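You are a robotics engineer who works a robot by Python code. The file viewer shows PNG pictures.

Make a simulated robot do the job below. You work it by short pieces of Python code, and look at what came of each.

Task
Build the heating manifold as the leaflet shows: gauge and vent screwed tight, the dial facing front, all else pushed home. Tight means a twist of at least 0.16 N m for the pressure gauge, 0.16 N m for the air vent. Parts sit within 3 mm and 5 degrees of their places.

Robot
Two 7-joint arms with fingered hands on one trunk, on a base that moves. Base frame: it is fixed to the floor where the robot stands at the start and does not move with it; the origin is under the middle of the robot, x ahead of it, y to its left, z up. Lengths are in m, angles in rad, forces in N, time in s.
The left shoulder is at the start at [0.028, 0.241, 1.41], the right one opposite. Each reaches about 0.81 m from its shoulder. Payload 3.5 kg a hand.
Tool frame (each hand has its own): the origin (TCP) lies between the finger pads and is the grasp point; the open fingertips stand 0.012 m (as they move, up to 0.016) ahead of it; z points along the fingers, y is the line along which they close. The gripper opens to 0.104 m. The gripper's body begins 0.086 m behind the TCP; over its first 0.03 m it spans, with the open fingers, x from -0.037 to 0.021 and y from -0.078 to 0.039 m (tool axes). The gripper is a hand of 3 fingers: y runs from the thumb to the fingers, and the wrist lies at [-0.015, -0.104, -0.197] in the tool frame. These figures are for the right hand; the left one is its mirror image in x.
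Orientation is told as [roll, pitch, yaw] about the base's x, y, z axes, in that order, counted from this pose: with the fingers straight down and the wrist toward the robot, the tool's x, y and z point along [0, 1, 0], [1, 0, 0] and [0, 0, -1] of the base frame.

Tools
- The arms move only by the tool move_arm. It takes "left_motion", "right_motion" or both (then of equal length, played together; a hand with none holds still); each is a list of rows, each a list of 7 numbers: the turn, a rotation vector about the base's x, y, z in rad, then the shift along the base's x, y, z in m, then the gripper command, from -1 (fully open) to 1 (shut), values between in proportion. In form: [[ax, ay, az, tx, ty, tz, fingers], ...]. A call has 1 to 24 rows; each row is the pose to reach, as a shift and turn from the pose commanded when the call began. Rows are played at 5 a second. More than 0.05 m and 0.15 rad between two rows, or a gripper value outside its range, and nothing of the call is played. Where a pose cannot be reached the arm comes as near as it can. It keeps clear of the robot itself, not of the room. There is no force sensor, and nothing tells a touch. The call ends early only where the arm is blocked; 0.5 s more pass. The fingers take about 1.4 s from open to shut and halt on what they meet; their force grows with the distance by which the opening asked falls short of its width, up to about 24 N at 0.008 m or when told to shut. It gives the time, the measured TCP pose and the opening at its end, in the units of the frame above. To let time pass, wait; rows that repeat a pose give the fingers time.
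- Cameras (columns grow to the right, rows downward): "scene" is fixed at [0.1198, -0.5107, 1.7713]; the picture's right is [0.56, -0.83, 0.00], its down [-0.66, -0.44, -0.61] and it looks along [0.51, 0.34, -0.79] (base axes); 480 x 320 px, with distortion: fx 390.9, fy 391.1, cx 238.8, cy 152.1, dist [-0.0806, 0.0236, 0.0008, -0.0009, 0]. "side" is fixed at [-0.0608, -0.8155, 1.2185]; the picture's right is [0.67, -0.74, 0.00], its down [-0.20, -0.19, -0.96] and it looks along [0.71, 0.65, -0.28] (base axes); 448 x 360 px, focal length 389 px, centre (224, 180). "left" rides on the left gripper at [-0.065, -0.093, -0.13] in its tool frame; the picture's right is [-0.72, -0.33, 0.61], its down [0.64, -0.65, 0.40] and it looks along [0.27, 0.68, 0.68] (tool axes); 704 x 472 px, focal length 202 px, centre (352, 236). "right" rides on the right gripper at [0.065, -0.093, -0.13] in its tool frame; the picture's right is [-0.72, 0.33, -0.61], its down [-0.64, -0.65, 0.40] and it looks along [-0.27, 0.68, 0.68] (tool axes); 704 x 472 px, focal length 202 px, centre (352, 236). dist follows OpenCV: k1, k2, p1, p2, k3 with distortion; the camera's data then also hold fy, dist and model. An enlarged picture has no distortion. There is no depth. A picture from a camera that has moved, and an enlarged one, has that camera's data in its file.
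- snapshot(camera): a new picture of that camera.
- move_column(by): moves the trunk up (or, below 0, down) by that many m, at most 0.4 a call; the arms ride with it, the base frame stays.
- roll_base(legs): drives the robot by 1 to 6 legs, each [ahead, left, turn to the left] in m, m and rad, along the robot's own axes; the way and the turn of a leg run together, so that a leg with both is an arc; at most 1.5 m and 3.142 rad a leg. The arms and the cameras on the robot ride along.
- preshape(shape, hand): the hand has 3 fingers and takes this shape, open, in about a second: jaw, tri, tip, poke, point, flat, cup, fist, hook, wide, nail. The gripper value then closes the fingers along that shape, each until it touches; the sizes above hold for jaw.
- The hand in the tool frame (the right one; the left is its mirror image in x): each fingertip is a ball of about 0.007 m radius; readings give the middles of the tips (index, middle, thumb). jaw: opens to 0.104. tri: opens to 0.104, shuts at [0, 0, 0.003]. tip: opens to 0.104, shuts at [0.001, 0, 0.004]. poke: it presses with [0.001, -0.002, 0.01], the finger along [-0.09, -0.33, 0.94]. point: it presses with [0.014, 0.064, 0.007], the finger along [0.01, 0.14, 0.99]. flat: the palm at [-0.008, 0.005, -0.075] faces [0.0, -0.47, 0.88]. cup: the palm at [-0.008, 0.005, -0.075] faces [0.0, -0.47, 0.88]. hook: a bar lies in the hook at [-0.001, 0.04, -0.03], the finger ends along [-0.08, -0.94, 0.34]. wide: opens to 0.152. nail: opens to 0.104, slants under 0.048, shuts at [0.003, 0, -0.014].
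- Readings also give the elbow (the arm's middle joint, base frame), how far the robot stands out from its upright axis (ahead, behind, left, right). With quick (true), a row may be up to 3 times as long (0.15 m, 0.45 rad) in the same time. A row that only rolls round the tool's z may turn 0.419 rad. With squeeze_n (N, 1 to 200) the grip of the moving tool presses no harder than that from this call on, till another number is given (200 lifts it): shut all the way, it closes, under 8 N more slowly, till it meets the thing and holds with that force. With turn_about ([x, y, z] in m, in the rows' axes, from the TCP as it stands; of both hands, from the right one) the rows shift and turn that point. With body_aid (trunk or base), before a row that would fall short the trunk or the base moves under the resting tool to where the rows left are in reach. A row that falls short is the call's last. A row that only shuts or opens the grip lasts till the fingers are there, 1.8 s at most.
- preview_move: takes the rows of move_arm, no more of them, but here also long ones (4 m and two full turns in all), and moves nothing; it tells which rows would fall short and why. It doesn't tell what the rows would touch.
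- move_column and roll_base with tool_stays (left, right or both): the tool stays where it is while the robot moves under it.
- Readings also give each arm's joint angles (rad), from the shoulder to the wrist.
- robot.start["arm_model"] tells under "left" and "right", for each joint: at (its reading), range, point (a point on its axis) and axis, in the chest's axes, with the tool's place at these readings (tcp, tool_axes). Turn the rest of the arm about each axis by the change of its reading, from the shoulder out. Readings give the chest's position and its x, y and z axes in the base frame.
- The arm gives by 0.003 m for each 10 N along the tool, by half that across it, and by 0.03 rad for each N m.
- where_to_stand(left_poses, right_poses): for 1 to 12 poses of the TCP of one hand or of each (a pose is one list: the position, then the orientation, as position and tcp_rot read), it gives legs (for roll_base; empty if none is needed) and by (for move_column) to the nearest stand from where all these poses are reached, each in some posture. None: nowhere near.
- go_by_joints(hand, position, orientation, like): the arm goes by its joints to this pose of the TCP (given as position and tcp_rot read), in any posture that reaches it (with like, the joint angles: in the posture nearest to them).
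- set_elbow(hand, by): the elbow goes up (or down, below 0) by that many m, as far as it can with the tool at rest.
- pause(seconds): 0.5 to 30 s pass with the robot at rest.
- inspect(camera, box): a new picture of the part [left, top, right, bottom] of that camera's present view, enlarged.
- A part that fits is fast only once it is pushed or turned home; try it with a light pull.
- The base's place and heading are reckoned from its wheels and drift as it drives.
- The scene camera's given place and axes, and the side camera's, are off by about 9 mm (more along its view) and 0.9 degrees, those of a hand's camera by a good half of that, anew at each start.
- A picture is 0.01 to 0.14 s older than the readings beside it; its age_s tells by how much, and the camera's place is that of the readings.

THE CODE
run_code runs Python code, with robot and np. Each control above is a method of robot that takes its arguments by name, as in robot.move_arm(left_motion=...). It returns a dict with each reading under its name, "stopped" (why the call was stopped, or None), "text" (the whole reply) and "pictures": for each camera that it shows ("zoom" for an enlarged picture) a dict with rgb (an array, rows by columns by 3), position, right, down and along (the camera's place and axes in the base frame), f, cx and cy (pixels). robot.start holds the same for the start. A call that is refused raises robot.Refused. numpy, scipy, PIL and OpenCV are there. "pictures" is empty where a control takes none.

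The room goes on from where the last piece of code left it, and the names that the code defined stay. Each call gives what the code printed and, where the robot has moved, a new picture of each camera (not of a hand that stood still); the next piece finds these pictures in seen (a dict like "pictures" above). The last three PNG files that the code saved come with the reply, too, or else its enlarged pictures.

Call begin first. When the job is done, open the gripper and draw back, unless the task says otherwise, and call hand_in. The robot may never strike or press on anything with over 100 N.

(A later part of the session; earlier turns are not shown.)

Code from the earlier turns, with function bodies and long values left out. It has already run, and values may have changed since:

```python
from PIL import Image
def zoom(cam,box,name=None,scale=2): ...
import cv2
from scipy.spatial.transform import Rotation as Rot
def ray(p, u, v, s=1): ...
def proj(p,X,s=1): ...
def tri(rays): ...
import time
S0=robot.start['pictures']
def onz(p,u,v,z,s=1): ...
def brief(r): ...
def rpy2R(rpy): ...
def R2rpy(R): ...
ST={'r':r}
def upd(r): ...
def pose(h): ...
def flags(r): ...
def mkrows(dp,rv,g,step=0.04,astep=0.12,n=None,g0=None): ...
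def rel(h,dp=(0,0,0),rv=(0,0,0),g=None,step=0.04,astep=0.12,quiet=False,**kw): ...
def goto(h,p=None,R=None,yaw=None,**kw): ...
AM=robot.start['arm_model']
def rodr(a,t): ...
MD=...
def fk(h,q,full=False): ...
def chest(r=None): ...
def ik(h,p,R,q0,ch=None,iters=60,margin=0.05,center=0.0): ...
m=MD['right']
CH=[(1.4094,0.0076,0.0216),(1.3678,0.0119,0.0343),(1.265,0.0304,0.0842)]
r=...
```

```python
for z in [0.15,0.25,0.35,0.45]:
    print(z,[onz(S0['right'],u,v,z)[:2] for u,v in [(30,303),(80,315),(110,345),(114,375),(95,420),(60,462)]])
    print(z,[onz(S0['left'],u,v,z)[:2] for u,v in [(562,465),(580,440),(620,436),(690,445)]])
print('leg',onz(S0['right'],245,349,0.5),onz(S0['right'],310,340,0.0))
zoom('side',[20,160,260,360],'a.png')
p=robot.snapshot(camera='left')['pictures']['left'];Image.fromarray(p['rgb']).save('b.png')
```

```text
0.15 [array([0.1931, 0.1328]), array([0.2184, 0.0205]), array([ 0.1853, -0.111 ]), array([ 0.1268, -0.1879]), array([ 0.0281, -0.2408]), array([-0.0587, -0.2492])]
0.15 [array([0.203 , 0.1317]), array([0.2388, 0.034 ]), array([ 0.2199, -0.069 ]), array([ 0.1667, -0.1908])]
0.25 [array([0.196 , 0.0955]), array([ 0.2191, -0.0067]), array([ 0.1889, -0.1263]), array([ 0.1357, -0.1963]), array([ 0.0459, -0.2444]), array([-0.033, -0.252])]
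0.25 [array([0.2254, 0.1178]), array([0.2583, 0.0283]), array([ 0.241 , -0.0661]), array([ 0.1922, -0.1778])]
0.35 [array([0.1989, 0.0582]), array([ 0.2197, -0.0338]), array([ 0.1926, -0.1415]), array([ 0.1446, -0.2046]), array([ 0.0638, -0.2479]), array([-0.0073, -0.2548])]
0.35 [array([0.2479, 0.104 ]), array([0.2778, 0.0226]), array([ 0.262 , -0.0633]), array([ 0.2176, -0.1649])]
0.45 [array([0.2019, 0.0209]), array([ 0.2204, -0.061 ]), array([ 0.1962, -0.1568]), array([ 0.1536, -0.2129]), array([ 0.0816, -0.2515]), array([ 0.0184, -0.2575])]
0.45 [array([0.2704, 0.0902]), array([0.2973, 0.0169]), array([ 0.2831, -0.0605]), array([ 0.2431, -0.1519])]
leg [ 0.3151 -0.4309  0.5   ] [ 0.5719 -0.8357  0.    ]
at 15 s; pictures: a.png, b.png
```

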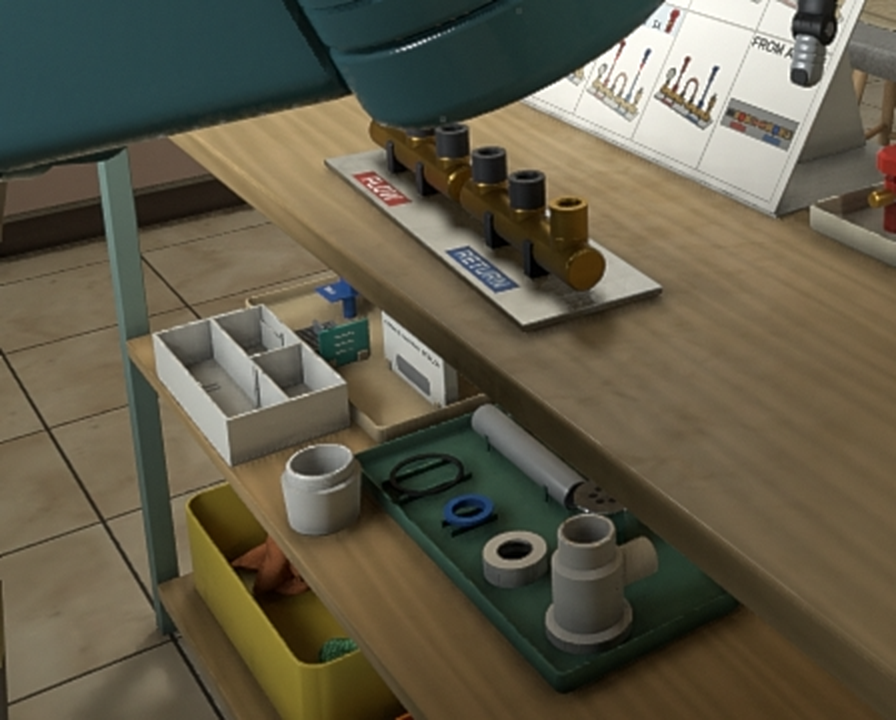

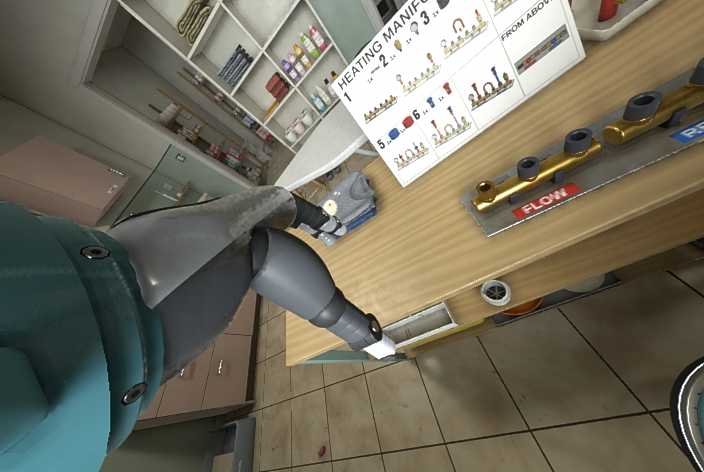

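```python
CHa=np.array(sorted(CH))
def mkchest(bx,by,hd,z):
    xo=np.interp(z,CHa[:,0],CHa[:,1]);s=np.interp(z,CHa[:,0],CHa[:,2])
    Rz=Rot.from_euler('z',hd).as_matrix();C=Rz@Rot.from_euler('y',np.arcsin(s)).as_matrix()
    return np.array([bx,by,0])+Rz@np.array([xo,0,z]),C
def swivel_ik(h,p,R,ch):
    best=None
    for q0 in ([0.3,1.5,0.6,1.5,1.5,-1.0,0.5],[1.0,0.3,-0.3,1.2,0.5,-1.5,0.7],[1.5,0.2,-1.0,1.0,0.5,-1.2,0.7]):
        q,e,el=ik(h,p,R,q0,ch,iters=40,margin=0.08)
        if best is None or e<best[1]: best=(q,e,el)
        if e<3e-4: break
    return best
y0=-0.215
tests=[([0.855,-0.224,0.88],y0),([0.855,-0.224,0.96],y0),([0.832,-0.333,1.0],y0),([0.80,-0.535,0.85],y0),([0.74,-0.55,0.805],y0),([0.594,0.2,0.92],y0),([0.594,0.2,0.92],y0+1.57),([0.58,0.137,1.05],y0),([0.5245,-0.116,0.92],y0),([0.5245,-0.116,0.92],y0+1.57),([0.538,-0.05,1.08],y0)]
t0=time.time()
for by_ in [-0.15,-0.08,0.0]:
  bx=0.415+0.17*(by_+0.2)-0.29
  for hd in [0.2,0.45,0.7]:
    for z in [1.15,1.23]:
        ch=mkchest(bx,by_,hd,z)
        print(round(bx,3),by_,hd,z,[int(swivel_ik('right',p,rpy2R([0,0,y]),ch)[1]*1000) for p,y in tests])
print(time.time()-t0)
```

```text
0.134 -0.15 0.2 1.15 [0, 0, 0, 0, 0, 183, 44, 83, 0, 0, 0]
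0.134 -0.15 0.2 1.23 [0, 0, 0, 0, 0, 228, 54, 92, 0, 0, 0]
0.134 -0.15 0.45 1.15 [0, 0, 0, 0, 0, 43, 0, 0, 7, 19, 0]
0.134 -0.15 0.45 1.23 [0, 0, 0, 0, 0, 73, 0, 0, 0, 0, 0]
0.134 -0.15 0.7 1.15 [0, 0, 0, 0, 0, 0, 0, 0, 56, 64, 0]
0.134 -0.15 0.7 1.23 [0, 0, 0, 0, 0, 0, 0, 0, 19, 25, 0]
0.145 -0.08 0.2 1.15 [0, 0, 0, 0, 0, 86, 0, 0, 13, 1, 0]
0.145 -0.08 0.2 1.23 [0, 0, 0, 0, 0, 113, 0, 0, 0, 0, 0]
0.145 -0.08 0.45 1.15 [0, 0, 0, 0, 0, 0, 0, 0, 61, 47, 0]
0.145 -0.08 0.45 1.23 [0, 0, 0, 0, 0, 0, 0, 0, 24, 9, 0]
0.145 -0.08 0.7 1.15 [0, 0, 0, 0, 0, 0, 0, 0, 111, 80, 27]
0.145 -0.08 0.7 1.23 [0, 0, 0, 0, 0, 0, 0, 0, 68, 43, 37]
0.159 0.0 0.2 1.15 [0, 0, 0, 0, 0, 0, 0, 0, 68, 21, 0]
0.159 0.0 0.2 1.23 [0, 0, 0, 0, 0, 0, 0, 0, 30, 0, 3]
0.159 0.0 0.45 1.15 [0, 0, 0, 0, 0, 0, 0, 0, 119, 57, 36]
0.159 0.0 0.45 1.23 [0, 0, 0, 0, 0, 0, 0, 0, 76, 21, 49]
0.159 0.0 0.7 1.15 [0, 0, 0, 0, 0, 0, 0, 0, 169, 70, 77]
0.159 0.0 0.7 1.23 [0, 0, 0, 0, 0, 0, 0, 0, 117, 40, 96]
6.837663650512695
at 15 s; pictures: none, as the robot has not moved
```

```python
r=upd(robot.move_column(by=0.14)); print(flags(r))
r=upd(robot.roll_base(legs=[[0.125,-0.12,0],[0,0,0.3]])); print(r['text'])
```

```text
[]
t: 20.0
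left_position: [0.4625, 0.4048, 1.2196]
left_tcp_rot: [-0.001, 0.003, 0.303]
left_grip_width: 0.1034
left_shape: jaw
left_fingertips: [[-0.0057, 0.0582, 0.0028], [0.0108, 0.0584, 0.0043], [0.0, -0.059, 0.0021]]
left_joint angles: [1.335, 1.0, -0.326, 1.778, 1.147, -1.958, 0.382]
left_elbow: [0.1998, 0.4117, 1.1894]
right_position: [0.7213, -0.3545, 1.1817]
right_tcp_rot: [-0.001, 0.0, 0.306]
right_grip_width: 0.1036
right_shape: jaw
right_fingertips: [[0.0057, 0.0578, 0.0022], [-0.0107, 0.0585, 0.0038], [0.0005, -0.058, 0.002]]
right_joint angles: [-0.169, 2.07, 0.435, 1.785, 1.782, -0.984, 0.476]
right_elbow: [0.3998, -0.561, 1.3631]
trunk travel left (down, up): [-0.319, 0.435]
robot x, y, heading: [0.1247, -0.1199, 0.304]
stands out: [0.575, 0.24, 0.563, 0.574]
chest position: [0.1637, -0.1101, 1.2252]
chest axes: [[0.9481, 0.2973, -0.1127], [-0.2992, 0.9542, 0.0002], [0.1076, 0.0335, 0.9936]]
at 20 s; pictures: scene, right, left, side
```

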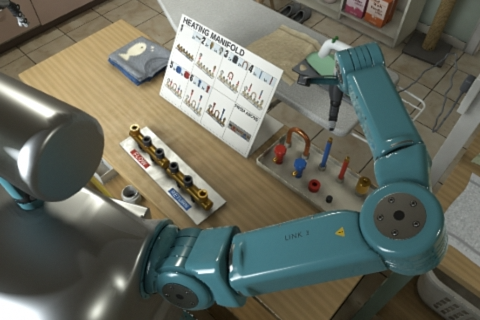

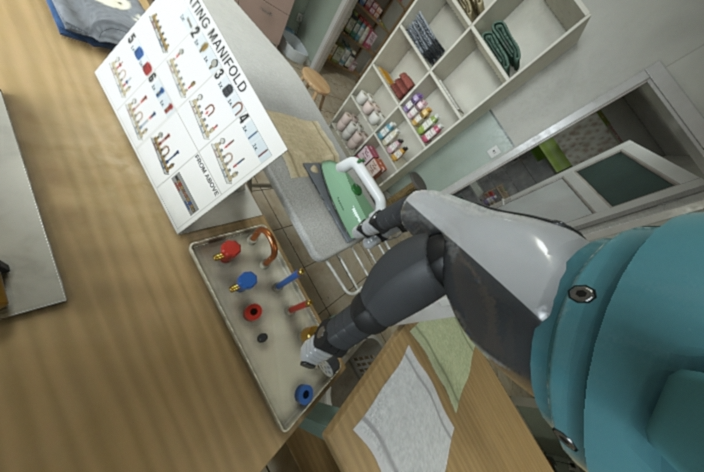

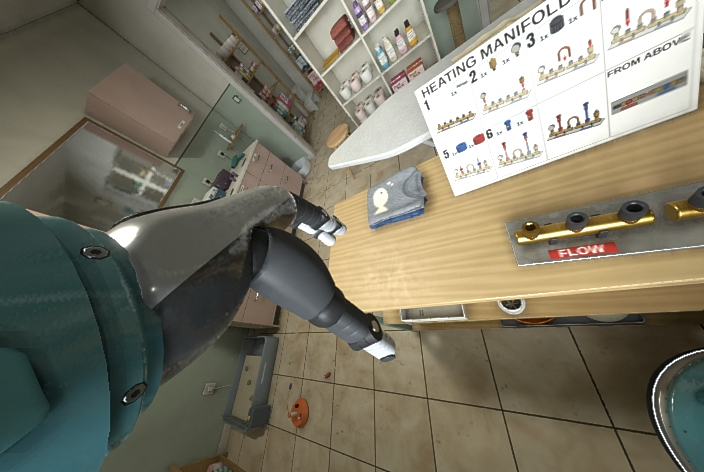

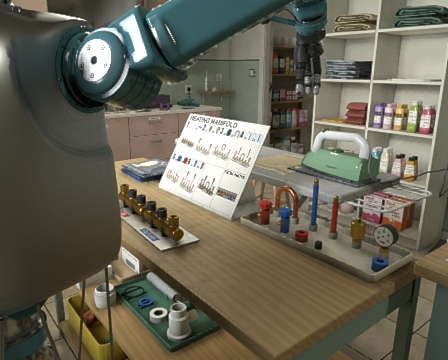

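```python
import pickle
def snap(cam): return robot.snapshot(camera=cam)['pictures'][cam]
SZ={'scene':(480,320),'side':(448,360),'left':(704,472),'right':(704,472)}
def campose(cam):
    p=snap(cam); return p
def zoom_pts(cam,pts,pad=4,full=None,maxz=6):
    p=full or snap(cam); pts=np.atleast_2d(pts)
    if ((pts-p['position'])@p['along']).min()<0.02: return None
    uv=proj(p,pts); W,H=SZ[cam]
    lo=np.maximum(uv.min(0)-pad,0);hi=np.minimum(uv.max(0)+pad,[W,H])
    if (hi-lo).min()<4: return None
    c=(lo+hi)/2;w=max(hi[0]-lo[0],(hi[1]-lo[1])*W/H,W/maxz);w=min(w,W-2);h=w*H/W
    c=np.clip(c,[w/2,h/2],[W-w/2,H-h/2])
    z=robot.inspect(camera=cam,box=[int(round(c[0]-w/2)),int(round(c[1]-h/2)),int(round(c[0]+w/2)),int(round(c[1]+h/2))])['pictures']['zoom']
    z['cam']=cam; return z
LEAF=np.array([[0.7356,-0.1222,0.7967],[0.7891,0.2862,0.8013],[0.8905,-0.137,1.05],[0.944,0.27,1.05]])
PLATE=np.array([[0.4655,-0.1347,0.80],[0.5695,-0.1596,0.80],[0.5493,0.2474,0.80],[0.653,0.222,0.80],[0.594,0.2,0.87],[0.5245,-0.116,0.87]])
TRAY=np.array([[0.74,-0.15,0.8],[0.89,-0.19,0.9],[0.83,-0.33,0.94],[0.68,-0.58,0.8],[0.84,-0.6,0.88]])
VIEWS=[]
def collect(cam):
    f=snap(cam);f['cam']=cam;d={'cam':cam,'full':f,'r':{k:v for k,v in ST['r'].items() if k not in('pictures','text')}}
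    for n,P in [('leaf',LEAF),('plate',PLATE),('tray',TRAY)]:
        d[n]=zoom_pts(cam,P,full=f)
    VIEWS.append(d);return d
def montage(ims,name,cols=3,w=460):
    ims=[Image.fromarray(i) if not isinstance(i,Image.Image) else i for i in ims]
    ims=[i.resize((w,int(i.height*w/i.width)),Image.LANCZOS) for i in ims];h=max(i.height for i in ims)
    rows=(len(ims)+cols-1)//cols;M=Image.new('RGB',(w*cols,h*rows))
    for k,i in enumerate(ims): M.paste(i,(k%cols*w,k//cols*h))
    M.save(name)
collect('right')
for p,rpy in [([0.66,-0.28,1.05],[0,0,0.6]),([0.62,-0.15,1.03],[0,0,1.0]),([0.60,-0.05,1.03],[0,0,0.5]),([0.62,-0.05,1.05],[0,-0.35,0.3]),([0.60,-0.10,1.03],[0.3,0,0.3]),([0.62,-0.15,1.03],[-0.3,-0.2,0.3]),([0.62,-0.12,1.03],[0,0,-0.2]),([0.60,-0.25,1.00],[0,0,-0.2])]:
    goto('right',p,rpy2R(rpy))
    if ST['bad']: break
    upd(robot.pause(seconds=0.5))
    collect('right');print(ST['r']['right_joint angles'])
montage([v['full']['rgb'] for v in VIEWS],'a.png')
```

```text
right [0.6601, -0.2787, 1.0488] [-0.004, 0.003, 0.597] 0.1036 t 21.4
[-0.377, 2.035, 0.361, 2.14, 1.419, -0.66, 0.682]
right [0.6208, -0.1514, 1.0291] [0.004, -0.005, 1.002] 0.1036 t 23.9
[-0.67, 2.361, 0.586, 2.122, 1.466, -0.412, 0.614]
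right [0.6004, -0.0547, 1.0318] [0.001, 0.005, 0.525] 0.1036 t 26.4
[-1.164, 2.56, 1.262, 2.098, 1.056, -1.178, 1.457]
right [0.6058, -0.0553, 1.0379] [-0.005, -0.086, 0.473] 0.1036 t 27.7
[-1.159, 2.56, 1.25, 2.15, 0.941, -1.229, 1.58]
right [0.6006, -0.0999, 1.0292] [0.3, -0.001, 0.293] 0.1036 t 29.2
[-1.077, 2.304, 1.089, 2.269, 0.93, -0.97, 1.798]
right [0.6194, -0.1502, 1.0286] [-0.299, -0.196, 0.302] 0.1036 t 32.2
[-1.035, 2.56, 1.037, 2.321, 0.833, -1.552, 1.761]
right [0.6207, -0.1299, 1.0307] [-0.071, -0.078, -0.051] 0.1036 t 34.0
[-1.175, 2.557, 1.243, 2.169, 1.016, -1.623, 1.941]
right [0.5979, -0.2516, 1.0005] [-0.001, 0.003, -0.201] 0.1036 t 35.7
[-0.85, 2.225, 0.782, 2.431, 0.977, -1.384, 2.073]
at 36 s; pictures: scene, right, side, a.png
```

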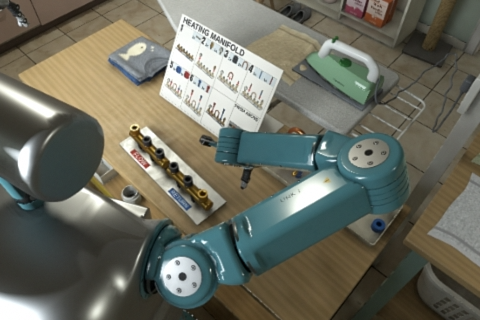

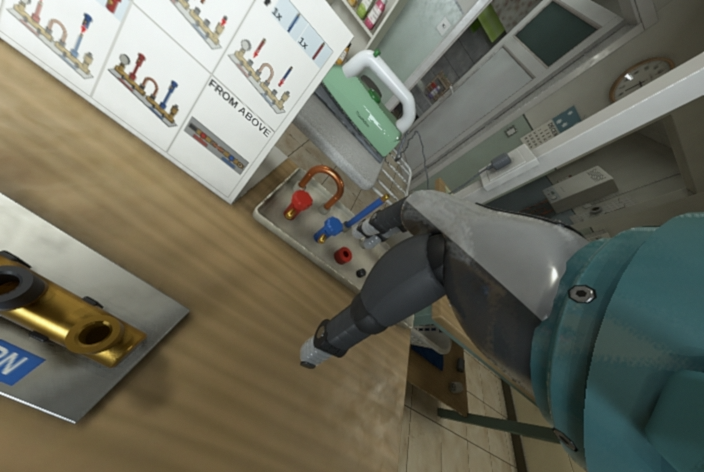

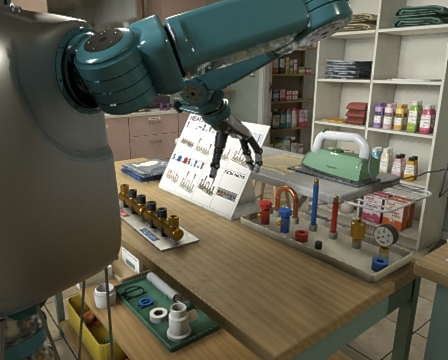

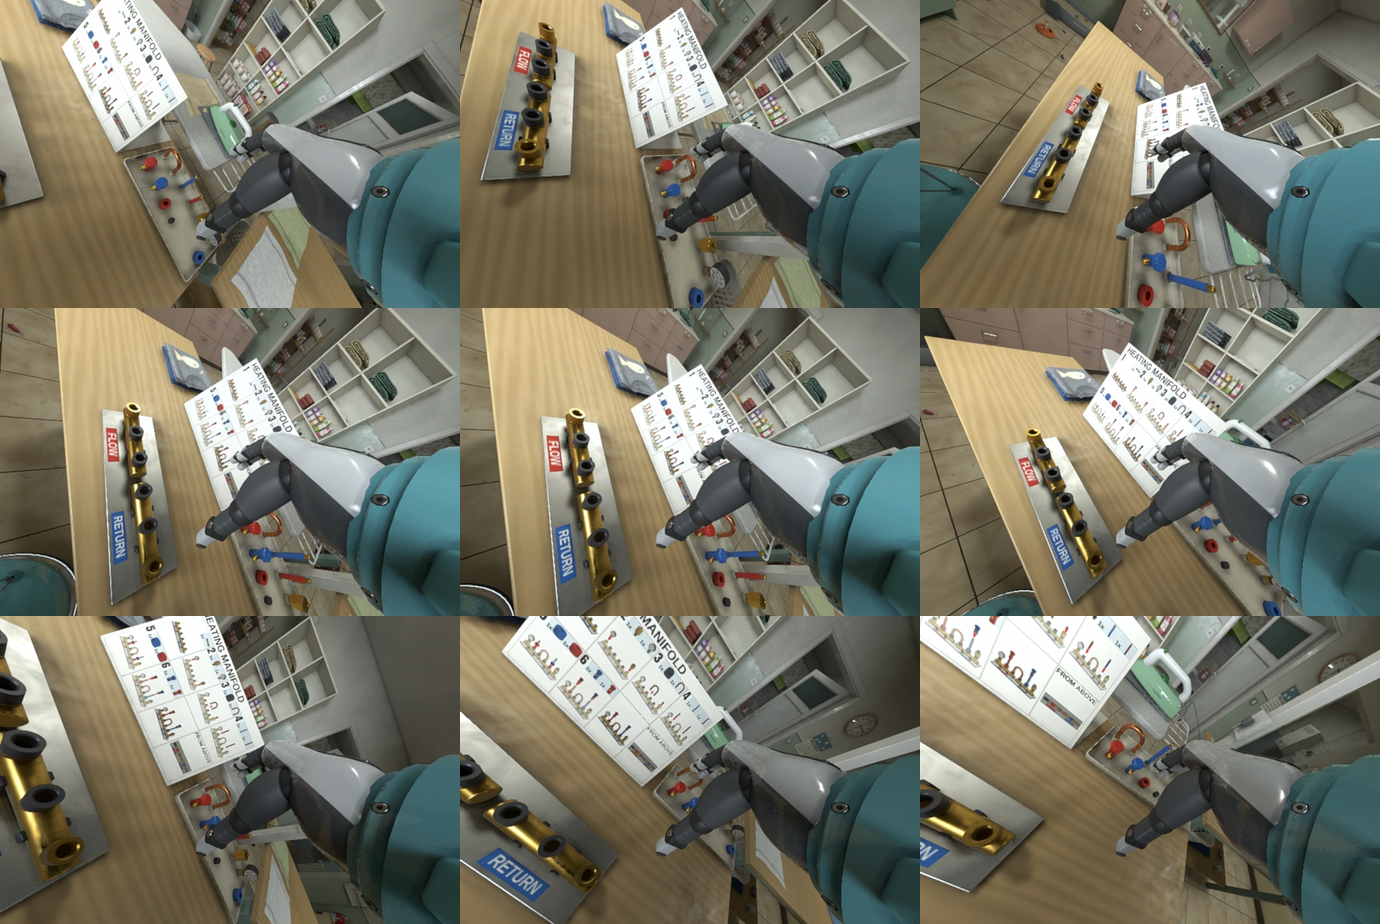

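```python
STD=set(robot.start.keys())
def flags(r):
    return [l for l in r['text'].split('\n') if l.split(':')[0] not in STD]
def selfmotion(h,p,R,ch=None,n=24):
    # sample postures along the swivel circle
    rng=np.random.default_rng(0);m=MD[h];out=[]
    for i in range(n):
        q0=rng.uniform(m['rng'][:,0],m['rng'][:,1])*0.8
        q,e,el=ik(h,p,R,q0,ch,iters=60,margin=0.02)
        if e<3e-4: out.append((el,q,np.minimum(q-m['rng'][:,0],m['rng'][:,1]-q).min()))
    out.sort(key=lambda a:a[0][2]);return out
for p,y in [([0.60,-0.25,1.0],-0.2),([0.5245,-0.116,0.92],0.3),([0.594,0.2,0.92],0.8),([0.8,-0.535,0.85],-0.2)]:
    print(p,y)
    for el,q,mg in selfmotion('right',p,rpy2R([0,0,y]),n=16): print('  ',el.round(2),q.round(2),round(mg,2))
```

```text
[0.6, -0.25, 1.0] -0.2
   [ 0.34 -0.19  0.97] [ 0.47 -0.38  0.13  2.43 -0.68 -1.96 -0.15] 0.02
   [ 0.47 -0.51  1.11] [ 0.98  0.96 -0.89  2.43 -2.46  1.97 -1.6 ] 0.04
   [ 0.48 -0.52  1.14] [ 1.15  1.02 -1.08  2.43 -2.4   1.89 -1.5 ] 0.09
   [ 0.49 -0.49  1.34] [ 2.37  0.85 -2.47  2.43  0.98 -1.31  2.13] 0.09
   [ 0.49 -0.48  1.35] [-0.72  2.34  0.61  2.43  0.99 -1.25  2.16] 0.09
   [ 0.48 -0.46  1.37] [-0.66  2.4   0.54  2.43 -2.15  1.19 -0.93] 0.09
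   [ 0.48 -0.43  1.4 ] [-0.57  2.55  0.4   2.43  1.   -1.04  2.31] 0.02
[0.5245, -0.116, 0.92] 0.3
   [ 0.26 -0.28  0.93] [ 0.1  -0.14 -0.41  2.39  2.78  1.8  -2.96] 0.04
   [ 0.22 -0.22  0.94] [ 0.02 -0.35 -0.32  2.39 -0.48 -1.7  -0.05] 0.05
   [ 0.49 -0.43  1.06] [ 0.98  0.66 -1.31  2.39 -2.76  1.79 -1.7 ] 0.1
   [ 0.55 -0.37  1.25] [ 1.86  0.51 -2.2   2.39 -2.5   1.38 -1.02] 0.12
[0.594, 0.2, 0.92] 0.8
   [ 0.43 -0.14  1.07] [ 1.   -0.38 -0.81  1.    0.17 -1.26  0.43] 0.02
   [ 0.48 -0.16  1.13] [ 1.33 -0.23 -1.41  0.99 -2.44  1.1  -2.34] 0.18
   [ 0.49 -0.16  1.16] [ 1.46 -0.22 -1.63  1.    0.89 -1.    0.92] 0.18
   [ 0.5  -0.16  1.17] [ 1.52 -0.23 -1.73  0.99 -2.16  0.95 -2.18] 0.18
   [ 0.47 -0.13  1.25] [ 1.85 -0.38 -2.33  0.99 -1.6   0.59 -2.01] 0.02
[0.8, -0.535, 0.85] -0.2
   [ 0.48 -0.36  1.02] [ 0.85  0.22  0.99  1.19 -0.17 -1.21 -0.55] 0.62
   [ 0.42 -0.52  1.04] [ 0.47  0.84 -0.02  1.19 -2.52  1.03 -2.87] 0.13
   [ 0.42 -0.55  1.09] [ 0.56  1.06 -0.45  1.19 -2.31  0.86 -2.65] 0.36
   [ 0.45 -0.56  1.17] [ 1.32  1.24 -1.7   1.19  1.12 -0.55  0.82] 0.86
   [ 0.48 -0.54  1.22] [ 1.84  1.11 -2.55  1.19  1.28 -0.32  1.03] 0.02
   [ 0.48 -0.54  1.22] [ 1.84  1.11 -2.55  1.19  1.28 -0.32  1.03] 0.02
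   [ 0.55 -0.38  1.24] [1.84 0.42 2.55 1.19 1.94 0.45 1.49] 0.02
   [ 0.55 -0.38  1.24] [ 1.84  0.42  2.55  1.19 -1.2  -0.45 -1.65] 0.02
at 36 s; pictures: none, as the robot has not moved
```

```python
goto('right',[0.66,-0.36,1.08],yaw=0.1)
q,e,el=ik('right',[0.66,-0.36,1.08],rpy2R([0,0,0.1]),[1.3,1.0,-1.3,2.0,0.9,-1.2,1.0]);print(q,e,el)
r=upd(robot.go_by_joints(hand='right',position=[0.66,-0.36,1.08],orientation=[0,0,0.1],like=[float(x) for x in q]));print(r['text'])
```

```text
!! ["right joints allow a turn about the tool's z of: [2.443, -3.665]"] None
right [0.6591, -0.3598, 1.0812] [0.0, 0.002, 0.105] 0.1036 t 37.5
[ 1.4579  1.5001 -1.1295  2.2101  1.1749 -1.3554  0.9305] 4.200285105478296e-07 [ 0.3907 -0.6036  1.2237]
t: 41.5
left_position: [0.4619, 0.4037, 1.2199]
left_tcp_rot: [-0.002, 0.001, 0.306]
left_grip_width: 0.1034
left_shape: jaw
left_fingertips: [[-0.0057, 0.0582, 0.0028], [0.0108, 0.0584, 0.0043], [0.0, -0.059, 0.0021]]
left_joint angles: [1.381, 0.997, -0.34, 1.766, 1.154, -1.977, 0.382]
left_elbow: [0.2021, 0.4151, 1.1857]
right_position: [0.6611, -0.3589, 1.079]
right_tcp_rot: [0.006, -0.003, 0.097]
right_grip_width: 0.1036
right_shape: jaw
right_fingertips: [[0.0057, 0.0578, 0.0022], [-0.0107, 0.0585, 0.0038], [0.0005, -0.058, 0.002]]
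right_joint angles: [-1.183, 1.635, 1.532, 2.208, 1.208, -1.342, 0.939]
right_elbow: [0.3911, -0.6009, 1.2239]
trunk travel left (down, up): [-0.307, 0.447]
robot x, y, heading: [0.1248, -0.1198, 0.304]
stands out: [0.555, 0.24, 0.563, 0.604]
chest position: [0.1657, -0.1081, 1.2149]
chest axes: [[0.9473, 0.2974, -0.1191], [-0.2996, 0.9541, -0.0001], [0.1136, 0.0358, 0.9929]]
at 42 s; pictures: scene, right, side
```

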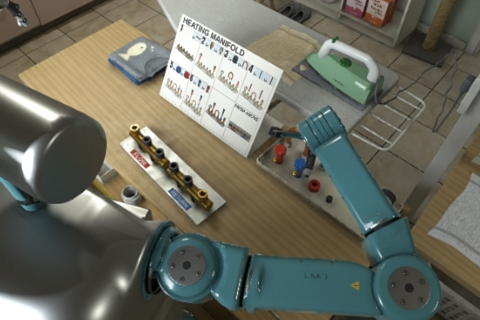

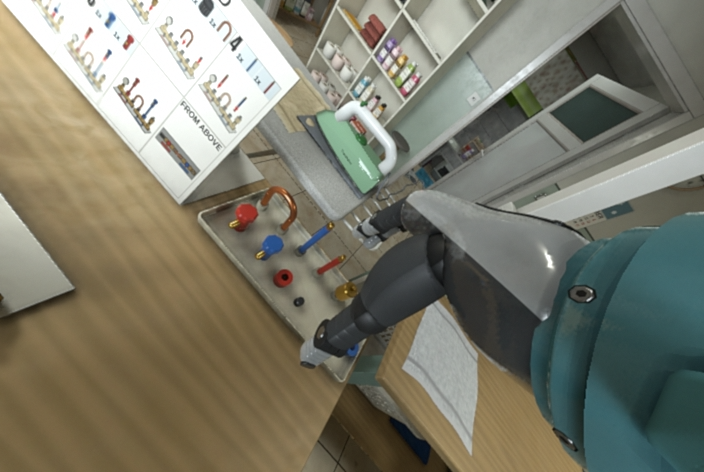

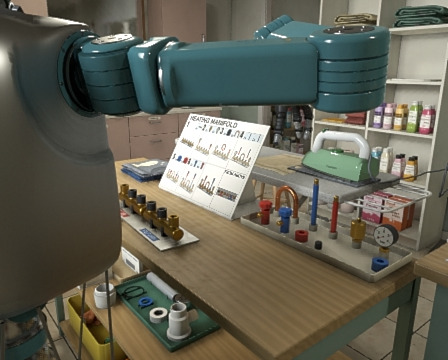

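```python
def flags(r):
    return [l for l in r['text'].split('\n') if l.split(':')[0] not in STD and 'joints allow a turn' not in l]
P=[0.70,-0.28,1.05]
q,e,el=ik('right',P,rpy2R([0,0,0.2]),[1.2,0.6,-0.9,1.9,0.7,-1.5,0.9]);print(q,e,el)
r=upd(robot.go_by_joints(hand='right',position=P,orientation=[0,0,0.2],like=[float(x) for x in q]));print(r['text'])
```

```text
[ 1.0758  1.0946 -0.6954  2.0703  0.9668 -1.5547  0.8392] 7.884974011151045e-05 [ 0.4672 -0.5376  1.1415]
t: 45.9
left_position: [0.462, 0.4049, 1.2196]
left_tcp_rot: [0.0, 0.003, 0.304]
left_grip_width: 0.1034
left_shape: jaw
left_fingertips: [[-0.0057, 0.0582, 0.0028], [0.0108, 0.0584, 0.0043], [0.0, -0.059, 0.0021]]
left_joint angles: [1.447, 1.005, -0.379, 1.751, 1.176, -1.988, 0.389]
left_elbow: [0.2052, 0.4163, 1.1868]
right_position: [0.7007, -0.2792, 1.0499]
right_tcp_rot: [-0.001, 0.004, 0.201]
right_grip_width: 0.1036
right_shape: jaw
right_fingertips: [[0.0057, 0.0578, 0.0022], [-0.0107, 0.0585, 0.0038], [0.0005, -0.058, 0.002]]
right_joint angles: [-0.866, 1.95, 1.052, 2.072, 1.206, -1.134, 1.068]
right_elbow: [0.4574, -0.5519, 1.2622]
trunk travel left (down, up): [-0.307, 0.447]
robot x, y, heading: [0.1247, -0.1198, 0.304]
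stands out: [0.578, 0.24, 0.563, 0.583]
chest position: [0.1677, -0.1072, 1.2053]
chest axes: [[0.9462, 0.2971, -0.1285], [-0.2995, 0.9541, 0.0001], [0.1226, 0.0384, 0.9917]]
at 46 s; pictures: scene, right, side
```

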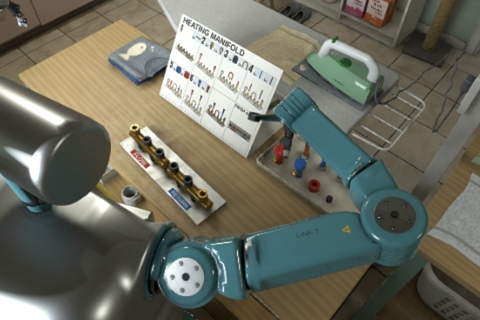

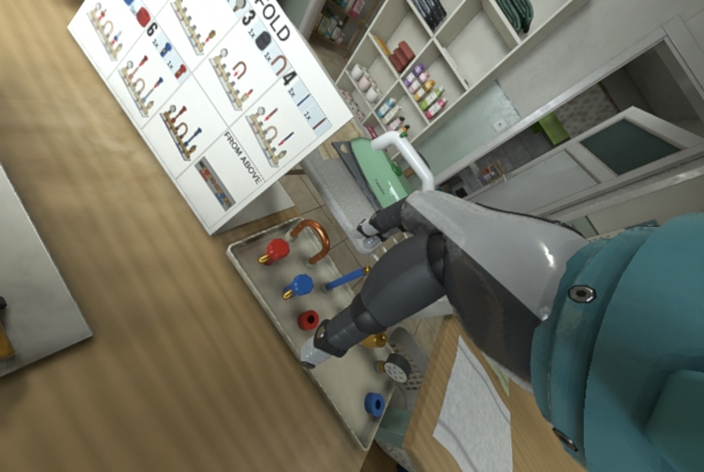

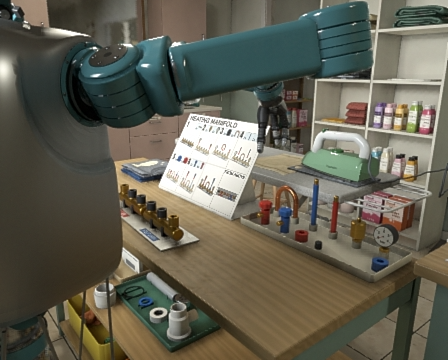

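```python
def J(h='right'): 
    r=ST['r'];print(r[h+'_joint angles'],r[h+'_elbow'],r['chest position'])
goto('right',[0.70,-0.49,1.04],yaw=0.1);J()
for i in range(4):
    r=upd(robot.set_elbow(hand='right',by=-0.06));print(flags(r));J()
    if r['right_joint angles'][1]<1.3: break
```

```text
right [0.699, -0.4909, 1.0398] [0.001, -0.002, 0.104] 0.1036 t 47.8
[-0.661, 1.414, 0.991, 1.892, 1.276, -1.192, 0.414] [0.3464, -0.6177, 1.1751] [0.168, -0.1079, 1.2068]
[]
[-0.016, 1.25, 0.536, 1.895, 1.141, -1.414, 0.34] [0.3568, -0.6073, 1.12] [0.1678, -0.1079, 1.2063]
at 49 s; pictures: scene, right, side
```

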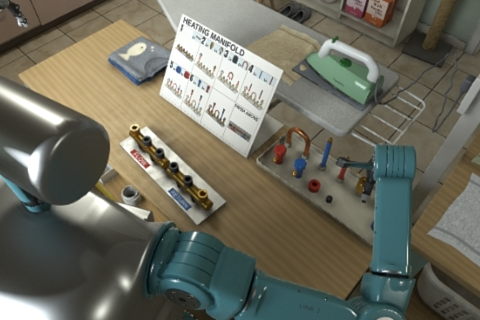

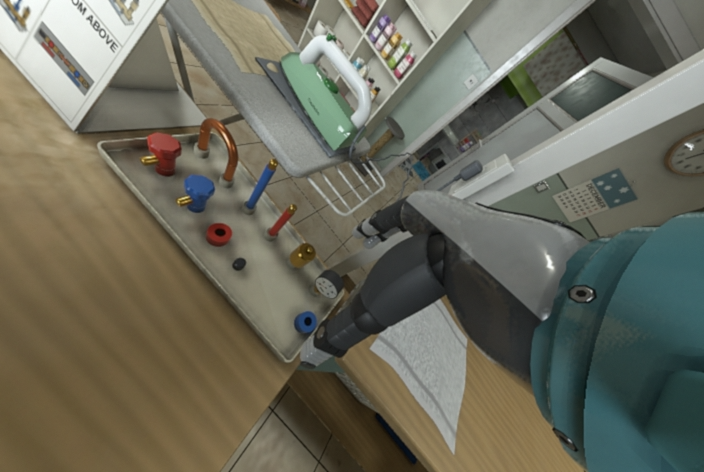

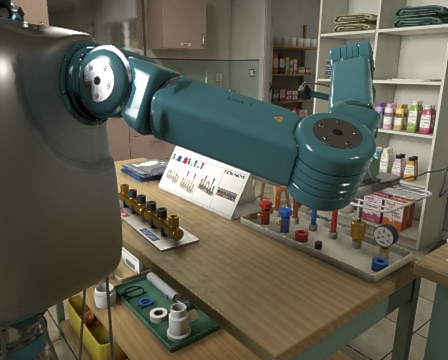

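```python
n0=len(VIEWS)
collect('right')
for p,rpy in [([0.78,-0.52,1.0],[0,0,0.3]),([0.78,-0.42,1.02],[0,0,-0.5]),([0.74,-0.36,1.02],[0,-0.4,0.0]),([0.66,-0.10,1.03],[0,-0.4,0.3]),([0.64,0.0,1.03],[0,0,0.1]),([0.62,0.1,1.0],[0,0,0.5]),([0.60,0.08,1.0],[0,0,1.2])]:
    goto('right',p,rpy2R(rpy))
    if ST['bad']: break
    upd(robot.pause(seconds=0.5))
    collect('right');J()
montage([v['full']['rgb'] for v in VIEWS[n0:]],'a.png')
```

```text
right [0.7813, -0.5193, 1.0002] [0.0, -0.003, 0.304] 0.1036 t 51.4
[0.637, 1.237, -0.15, 1.367, 1.29, -1.225, -0.154] [0.4177, -0.579, 1.1263] [0.1681, -0.1073, 1.2037]
right [0.779, -0.4191, 1.0198] [0.002, -0.002, -0.501] 0.1036 t 53.7
[0.916, 0.984, -0.405, 1.71, 0.583, -1.747, 0.983] [0.4699, -0.5233, 1.0968] [0.1681, -0.1073, 1.2037]
right [0.7397, -0.3611, 1.0203] [-0.004, -0.399, 0.001] 0.1036 t 55.9
[0.386, 1.292, -0.255, 2.206, 0.461, -1.18, 1.101] [0.3948, -0.5891, 1.1263] [0.1682, -0.1072, 1.2032]
right [0.6602, -0.0999, 1.0317] [0.0, -0.407, 0.297] 0.1036 t 58.3
[0.887, 0.529, -0.787, 2.288, 0.136, -1.709, 0.93] [0.4907, -0.3985, 1.0211] [0.1681, -0.1074, 1.2037]
right [0.6389, -0.0006, 1.0301] [-0.002, -0.002, 0.103] 0.1036 t 60.2
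[1.243, 0.138, -0.946, 1.759, 0.419, -2.011, 1.176] [0.5288, -0.2619, 1.0826] [0.1681, -0.1073, 1.2037]
right [0.6192, 0.0979, 0.9966] [-0.004, 0.002, 0.5] 0.1036 t 61.8
[1.41, 0.061, -1.239, 1.527, 0.665, -1.578, 1.087] [0.5348, -0.2353, 1.123] [0.1682, -0.1073, 1.2033]
right [0.6002, 0.083, 1.0026] [0.006, -0.004, 1.198] 0.1036 t 64.0
[1.377, 0.237, -1.162, 1.613, 1.031, -1.288, 0.361] [0.5478, -0.2844, 1.1173] [0.1682, -0.1072, 1.2033]
at 65 s; pictures: scene, right, side, a.png
```

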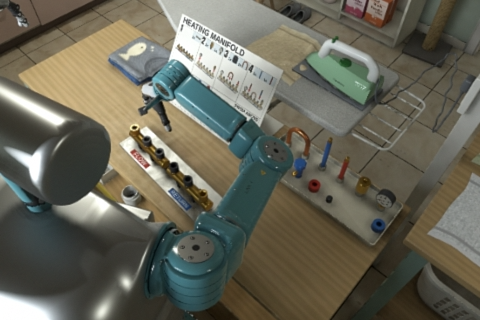

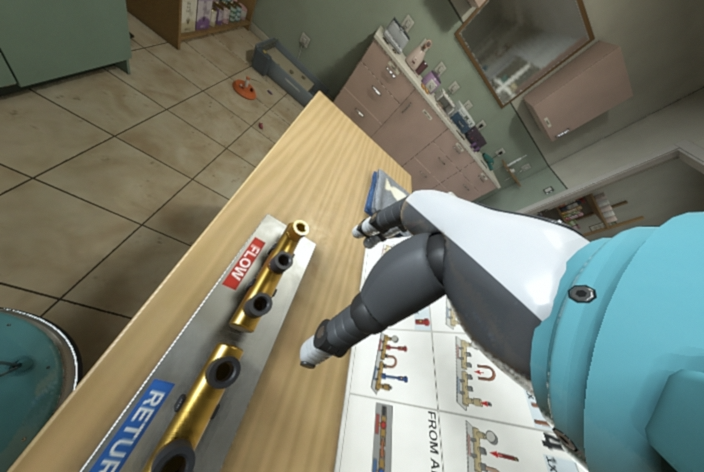

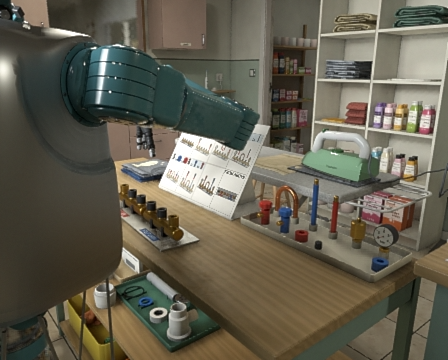

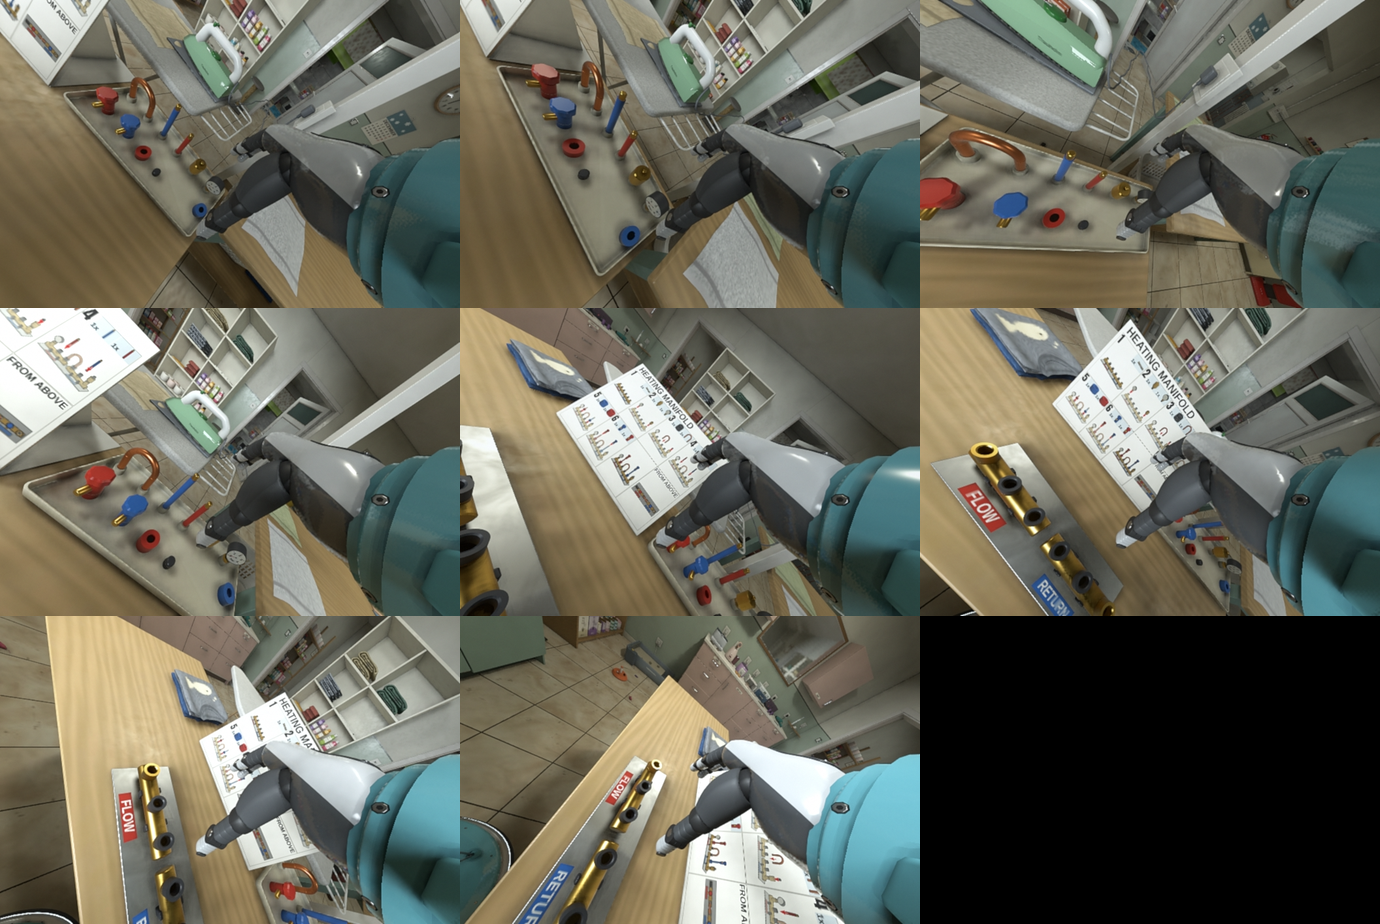

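```python
goto('right',[0.70,-0.45,1.03],yaw=0.2);J()
n0=len(VIEWS)
collect('left')
for p,rpy in [([0.52,0.30,1.08],[0,0,-0.2]),([0.55,0.22,1.02],[0,0,-0.7]),([0.56,0.32,1.0],[0,0,-1.2]),([0.55,0.34,1.0],[0,-0.4,-1.0]),([0.55,0.15,1.03],[0,-0.35,-0.3]),([0.55,0.15,1.03],[0.3,0,-0.3]),([0.52,0.36,1.03],[0,0,-0.4])]:
    goto('left',p,rpy2R(rpy))
    if ST['bad']: break
    upd(robot.pause(seconds=0.5))
    collect('left');J('left')
collect('scene');collect('side')
montage([v['full']['rgb'] for v in VIEWS[n0:-2]],'a.png')
```

```text
right [0.7001, -0.4503, 1.0307] [0.002, 0.006, 0.204] 0.1036 t 67.8
[1.047, 1.667, -0.869, 1.932, 1.375, -1.009, 0.463] [0.3557, -0.6174, 1.2188] [0.1689, -0.1075, 1.2031]
left [0.5211, 0.3005, 1.079] [0.0, 0.003, -0.201] 0.1037 t 69.3
[1.101, 0.977, -0.527, 1.927, 1.281, -1.534, 0.188] [0.2007, 0.4074, 1.1214] [0.1684, -0.1088, 1.2054]
left [0.5507, 0.2189, 1.0194] [-0.002, -0.001, -0.701] 0.1037 t 71.2
[1.068, 0.777, -0.637, 1.813, 1.372, -1.461, -0.237] [0.2465, 0.377, 1.0895] [0.1684, -0.1088, 1.2054]
left [0.5574, 0.3189, 1.0008] [0.0, -0.005, -1.199] 0.1037 t 73.4
[1.218, 0.71, -0.644, 1.187, 1.607, -1.712, -1.147] [0.2747, 0.372, 1.1159] [0.1684, -0.1088, 1.2054]
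left [0.5503, 0.3416, 1.0019] [0.005, -0.392, -1.003] 0.1037 t 75.3
[0.983, 0.829, -0.422, 1.185, 1.892, -1.517, -1.203] [0.22, 0.3872, 1.0824] [0.1693, -0.1078, 1.2034]
left [0.5502, 0.1489, 1.0273] [0.0, -0.352, -0.299] 0.1037 t 77.4
[0.799, 0.784, -0.595, 2.283, 0.791, -1.21, 0.447] [0.2085, 0.3695, 1.04] [0.1692, -0.1078, 1.2034]
left [0.5488, 0.1504, 1.0314] [0.299, 0.002, -0.295] 0.1037 t 79.2
[1.159, 0.562, -0.86, 2.169, 0.73, -1.765, 0.435] [0.2982, 0.3343, 1.0801] [0.1692, -0.1078, 1.2034]
left [0.5217, 0.3591, 1.0281] [-0.001, -0.007, -0.4] 0.1037 t 81.4
[0.963, 1.009, -0.447, 1.7, 1.412, -1.431, -0.278] [0.178, 0.4064, 1.1067] [0.1693, -0.1079, 1.2034]
at 82 s; pictures: scene, right, left, side, a.png
```

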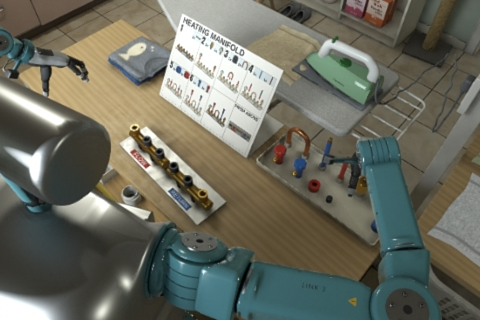

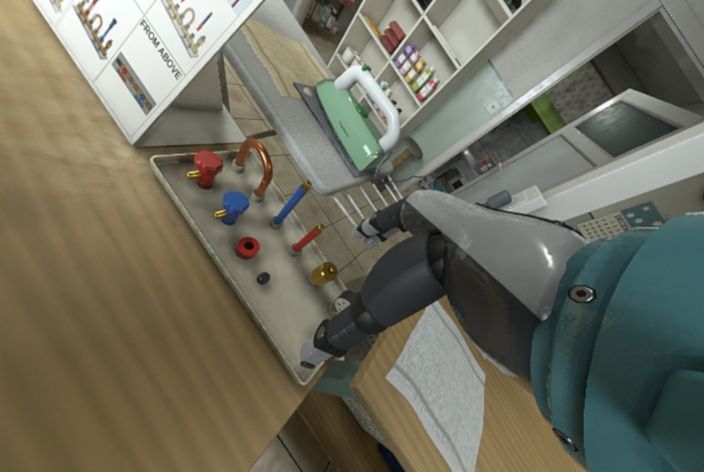

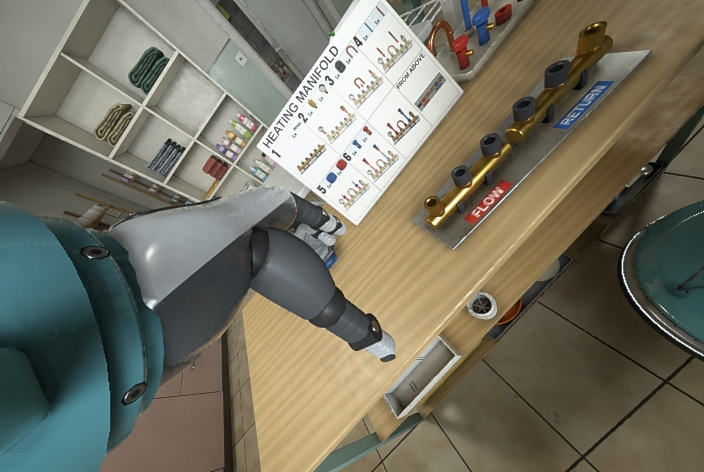

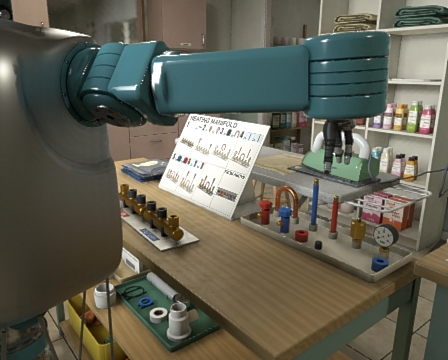

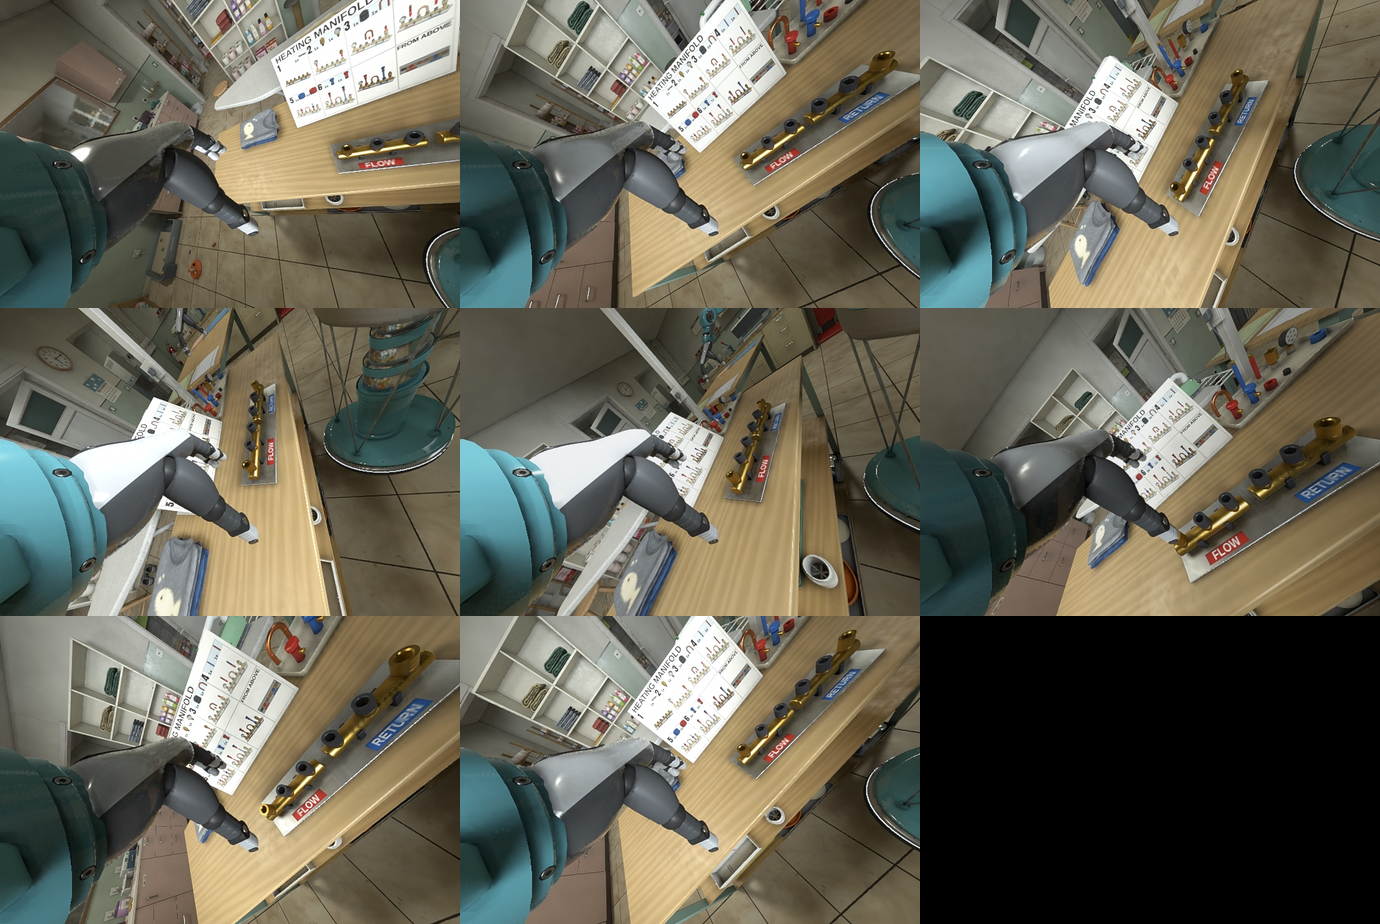

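```python
CAL={c:np.zeros(6) for c in SZ}
def corr(p,cal=None,extra=None):
    cal=CAL[p['cam']] if cal is None else cal
    Rc=np.array([p['right'],p['down'],p['along']]).T
    U,_,Vt=np.linalg.svd(Rc);Rc=U@Vt
    pos=np.array(p['position'])+Rc@cal[3:];Rc=Rc@Rot.from_rotvec(cal[:3]).as_matrix()
    if extra is not None:
        pos=pos+extra[3:];Rc=Rot.from_rotvec(extra[:3]).as_matrix()@Rc
    q=dict(p);q.update(position=pos,right=Rc[:,0],down=Rc[:,1],along=Rc[:,2]);return q
def unit(v): v=np.array(v,float);return v/np.linalg.norm(v)
def mkplane(o,u,v,W,H,res):
    u=unit(u);v=unit(v-u*(v@u));return dict(o=np.array(o,float),u=u,v=v,W=int(W/res),H=int(H/res),res=res)
def pl2X(pl,xy): xy=np.asarray(xy,float);return pl['o']+xy[...,:1]*pl['res']*pl['u']+xy[...,1:]*pl['res']*pl['v']
PIXOFF=0.5
def rectify(p,pl,color=False):
    g=np.stack(np.meshgrid(np.arange(pl['W']),np.arange(pl['H'])),-1);X=pl2X(pl,g)
    uv=(proj(p,X)-PIXOFF).astype(np.float32);uv[((X-p['position'])@p['along'])<0.01]=-10
    im=p['rgb'] if color else cv2.cvtColor(p['rgb'],cv2.COLOR_RGB2GRAY)
    return cv2.remap(im,uv[...,0],uv[...,1],cv2.INTER_CUBIC,borderValue=0)
PL={'leaf':mkplane(LEAF[3]+0.0,LEAF[0]-LEAF[1],LEAF[0]-LEAF[2],0.42,0.31,0.0006),
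    'plate':mkplane([0.625,0.235,0.8005],PLATE[0]-PLATE[2],PLATE[0]-PLATE[1],0.40,0.10,0.0004)}
ims=[]
for i in [1,5,13,17,22,25,26]:
    v=VIEWS[i]
    if v['leaf'] is not None: ims.append(rectify(corr(v['leaf']),PL['leaf'],True))
    if v['plate'] is not None: ims.append(rectify(corr(v['plate']),PL['plate'],True))
montage(ims,'a.png',cols=4,w=350);print(len(VIEWS),[ (v['leaf'] is None, v['plate'] is None) for v in VIEWS])
```

```text
27 [(False, False), (False, False), (False, False), (False, False), (False, False), (False, False), (False, False), (False, False), (False, False), (False, True), (False, True), (True, True), (False, True), (False, False), (False, False), (False, False), (False, False), (False, False), (False, False), (False, False), (False, False), (False, False), (False, False), (False, False), (False, False), (False, False), (False, False)]
at 82 s; pictures: a.png
```

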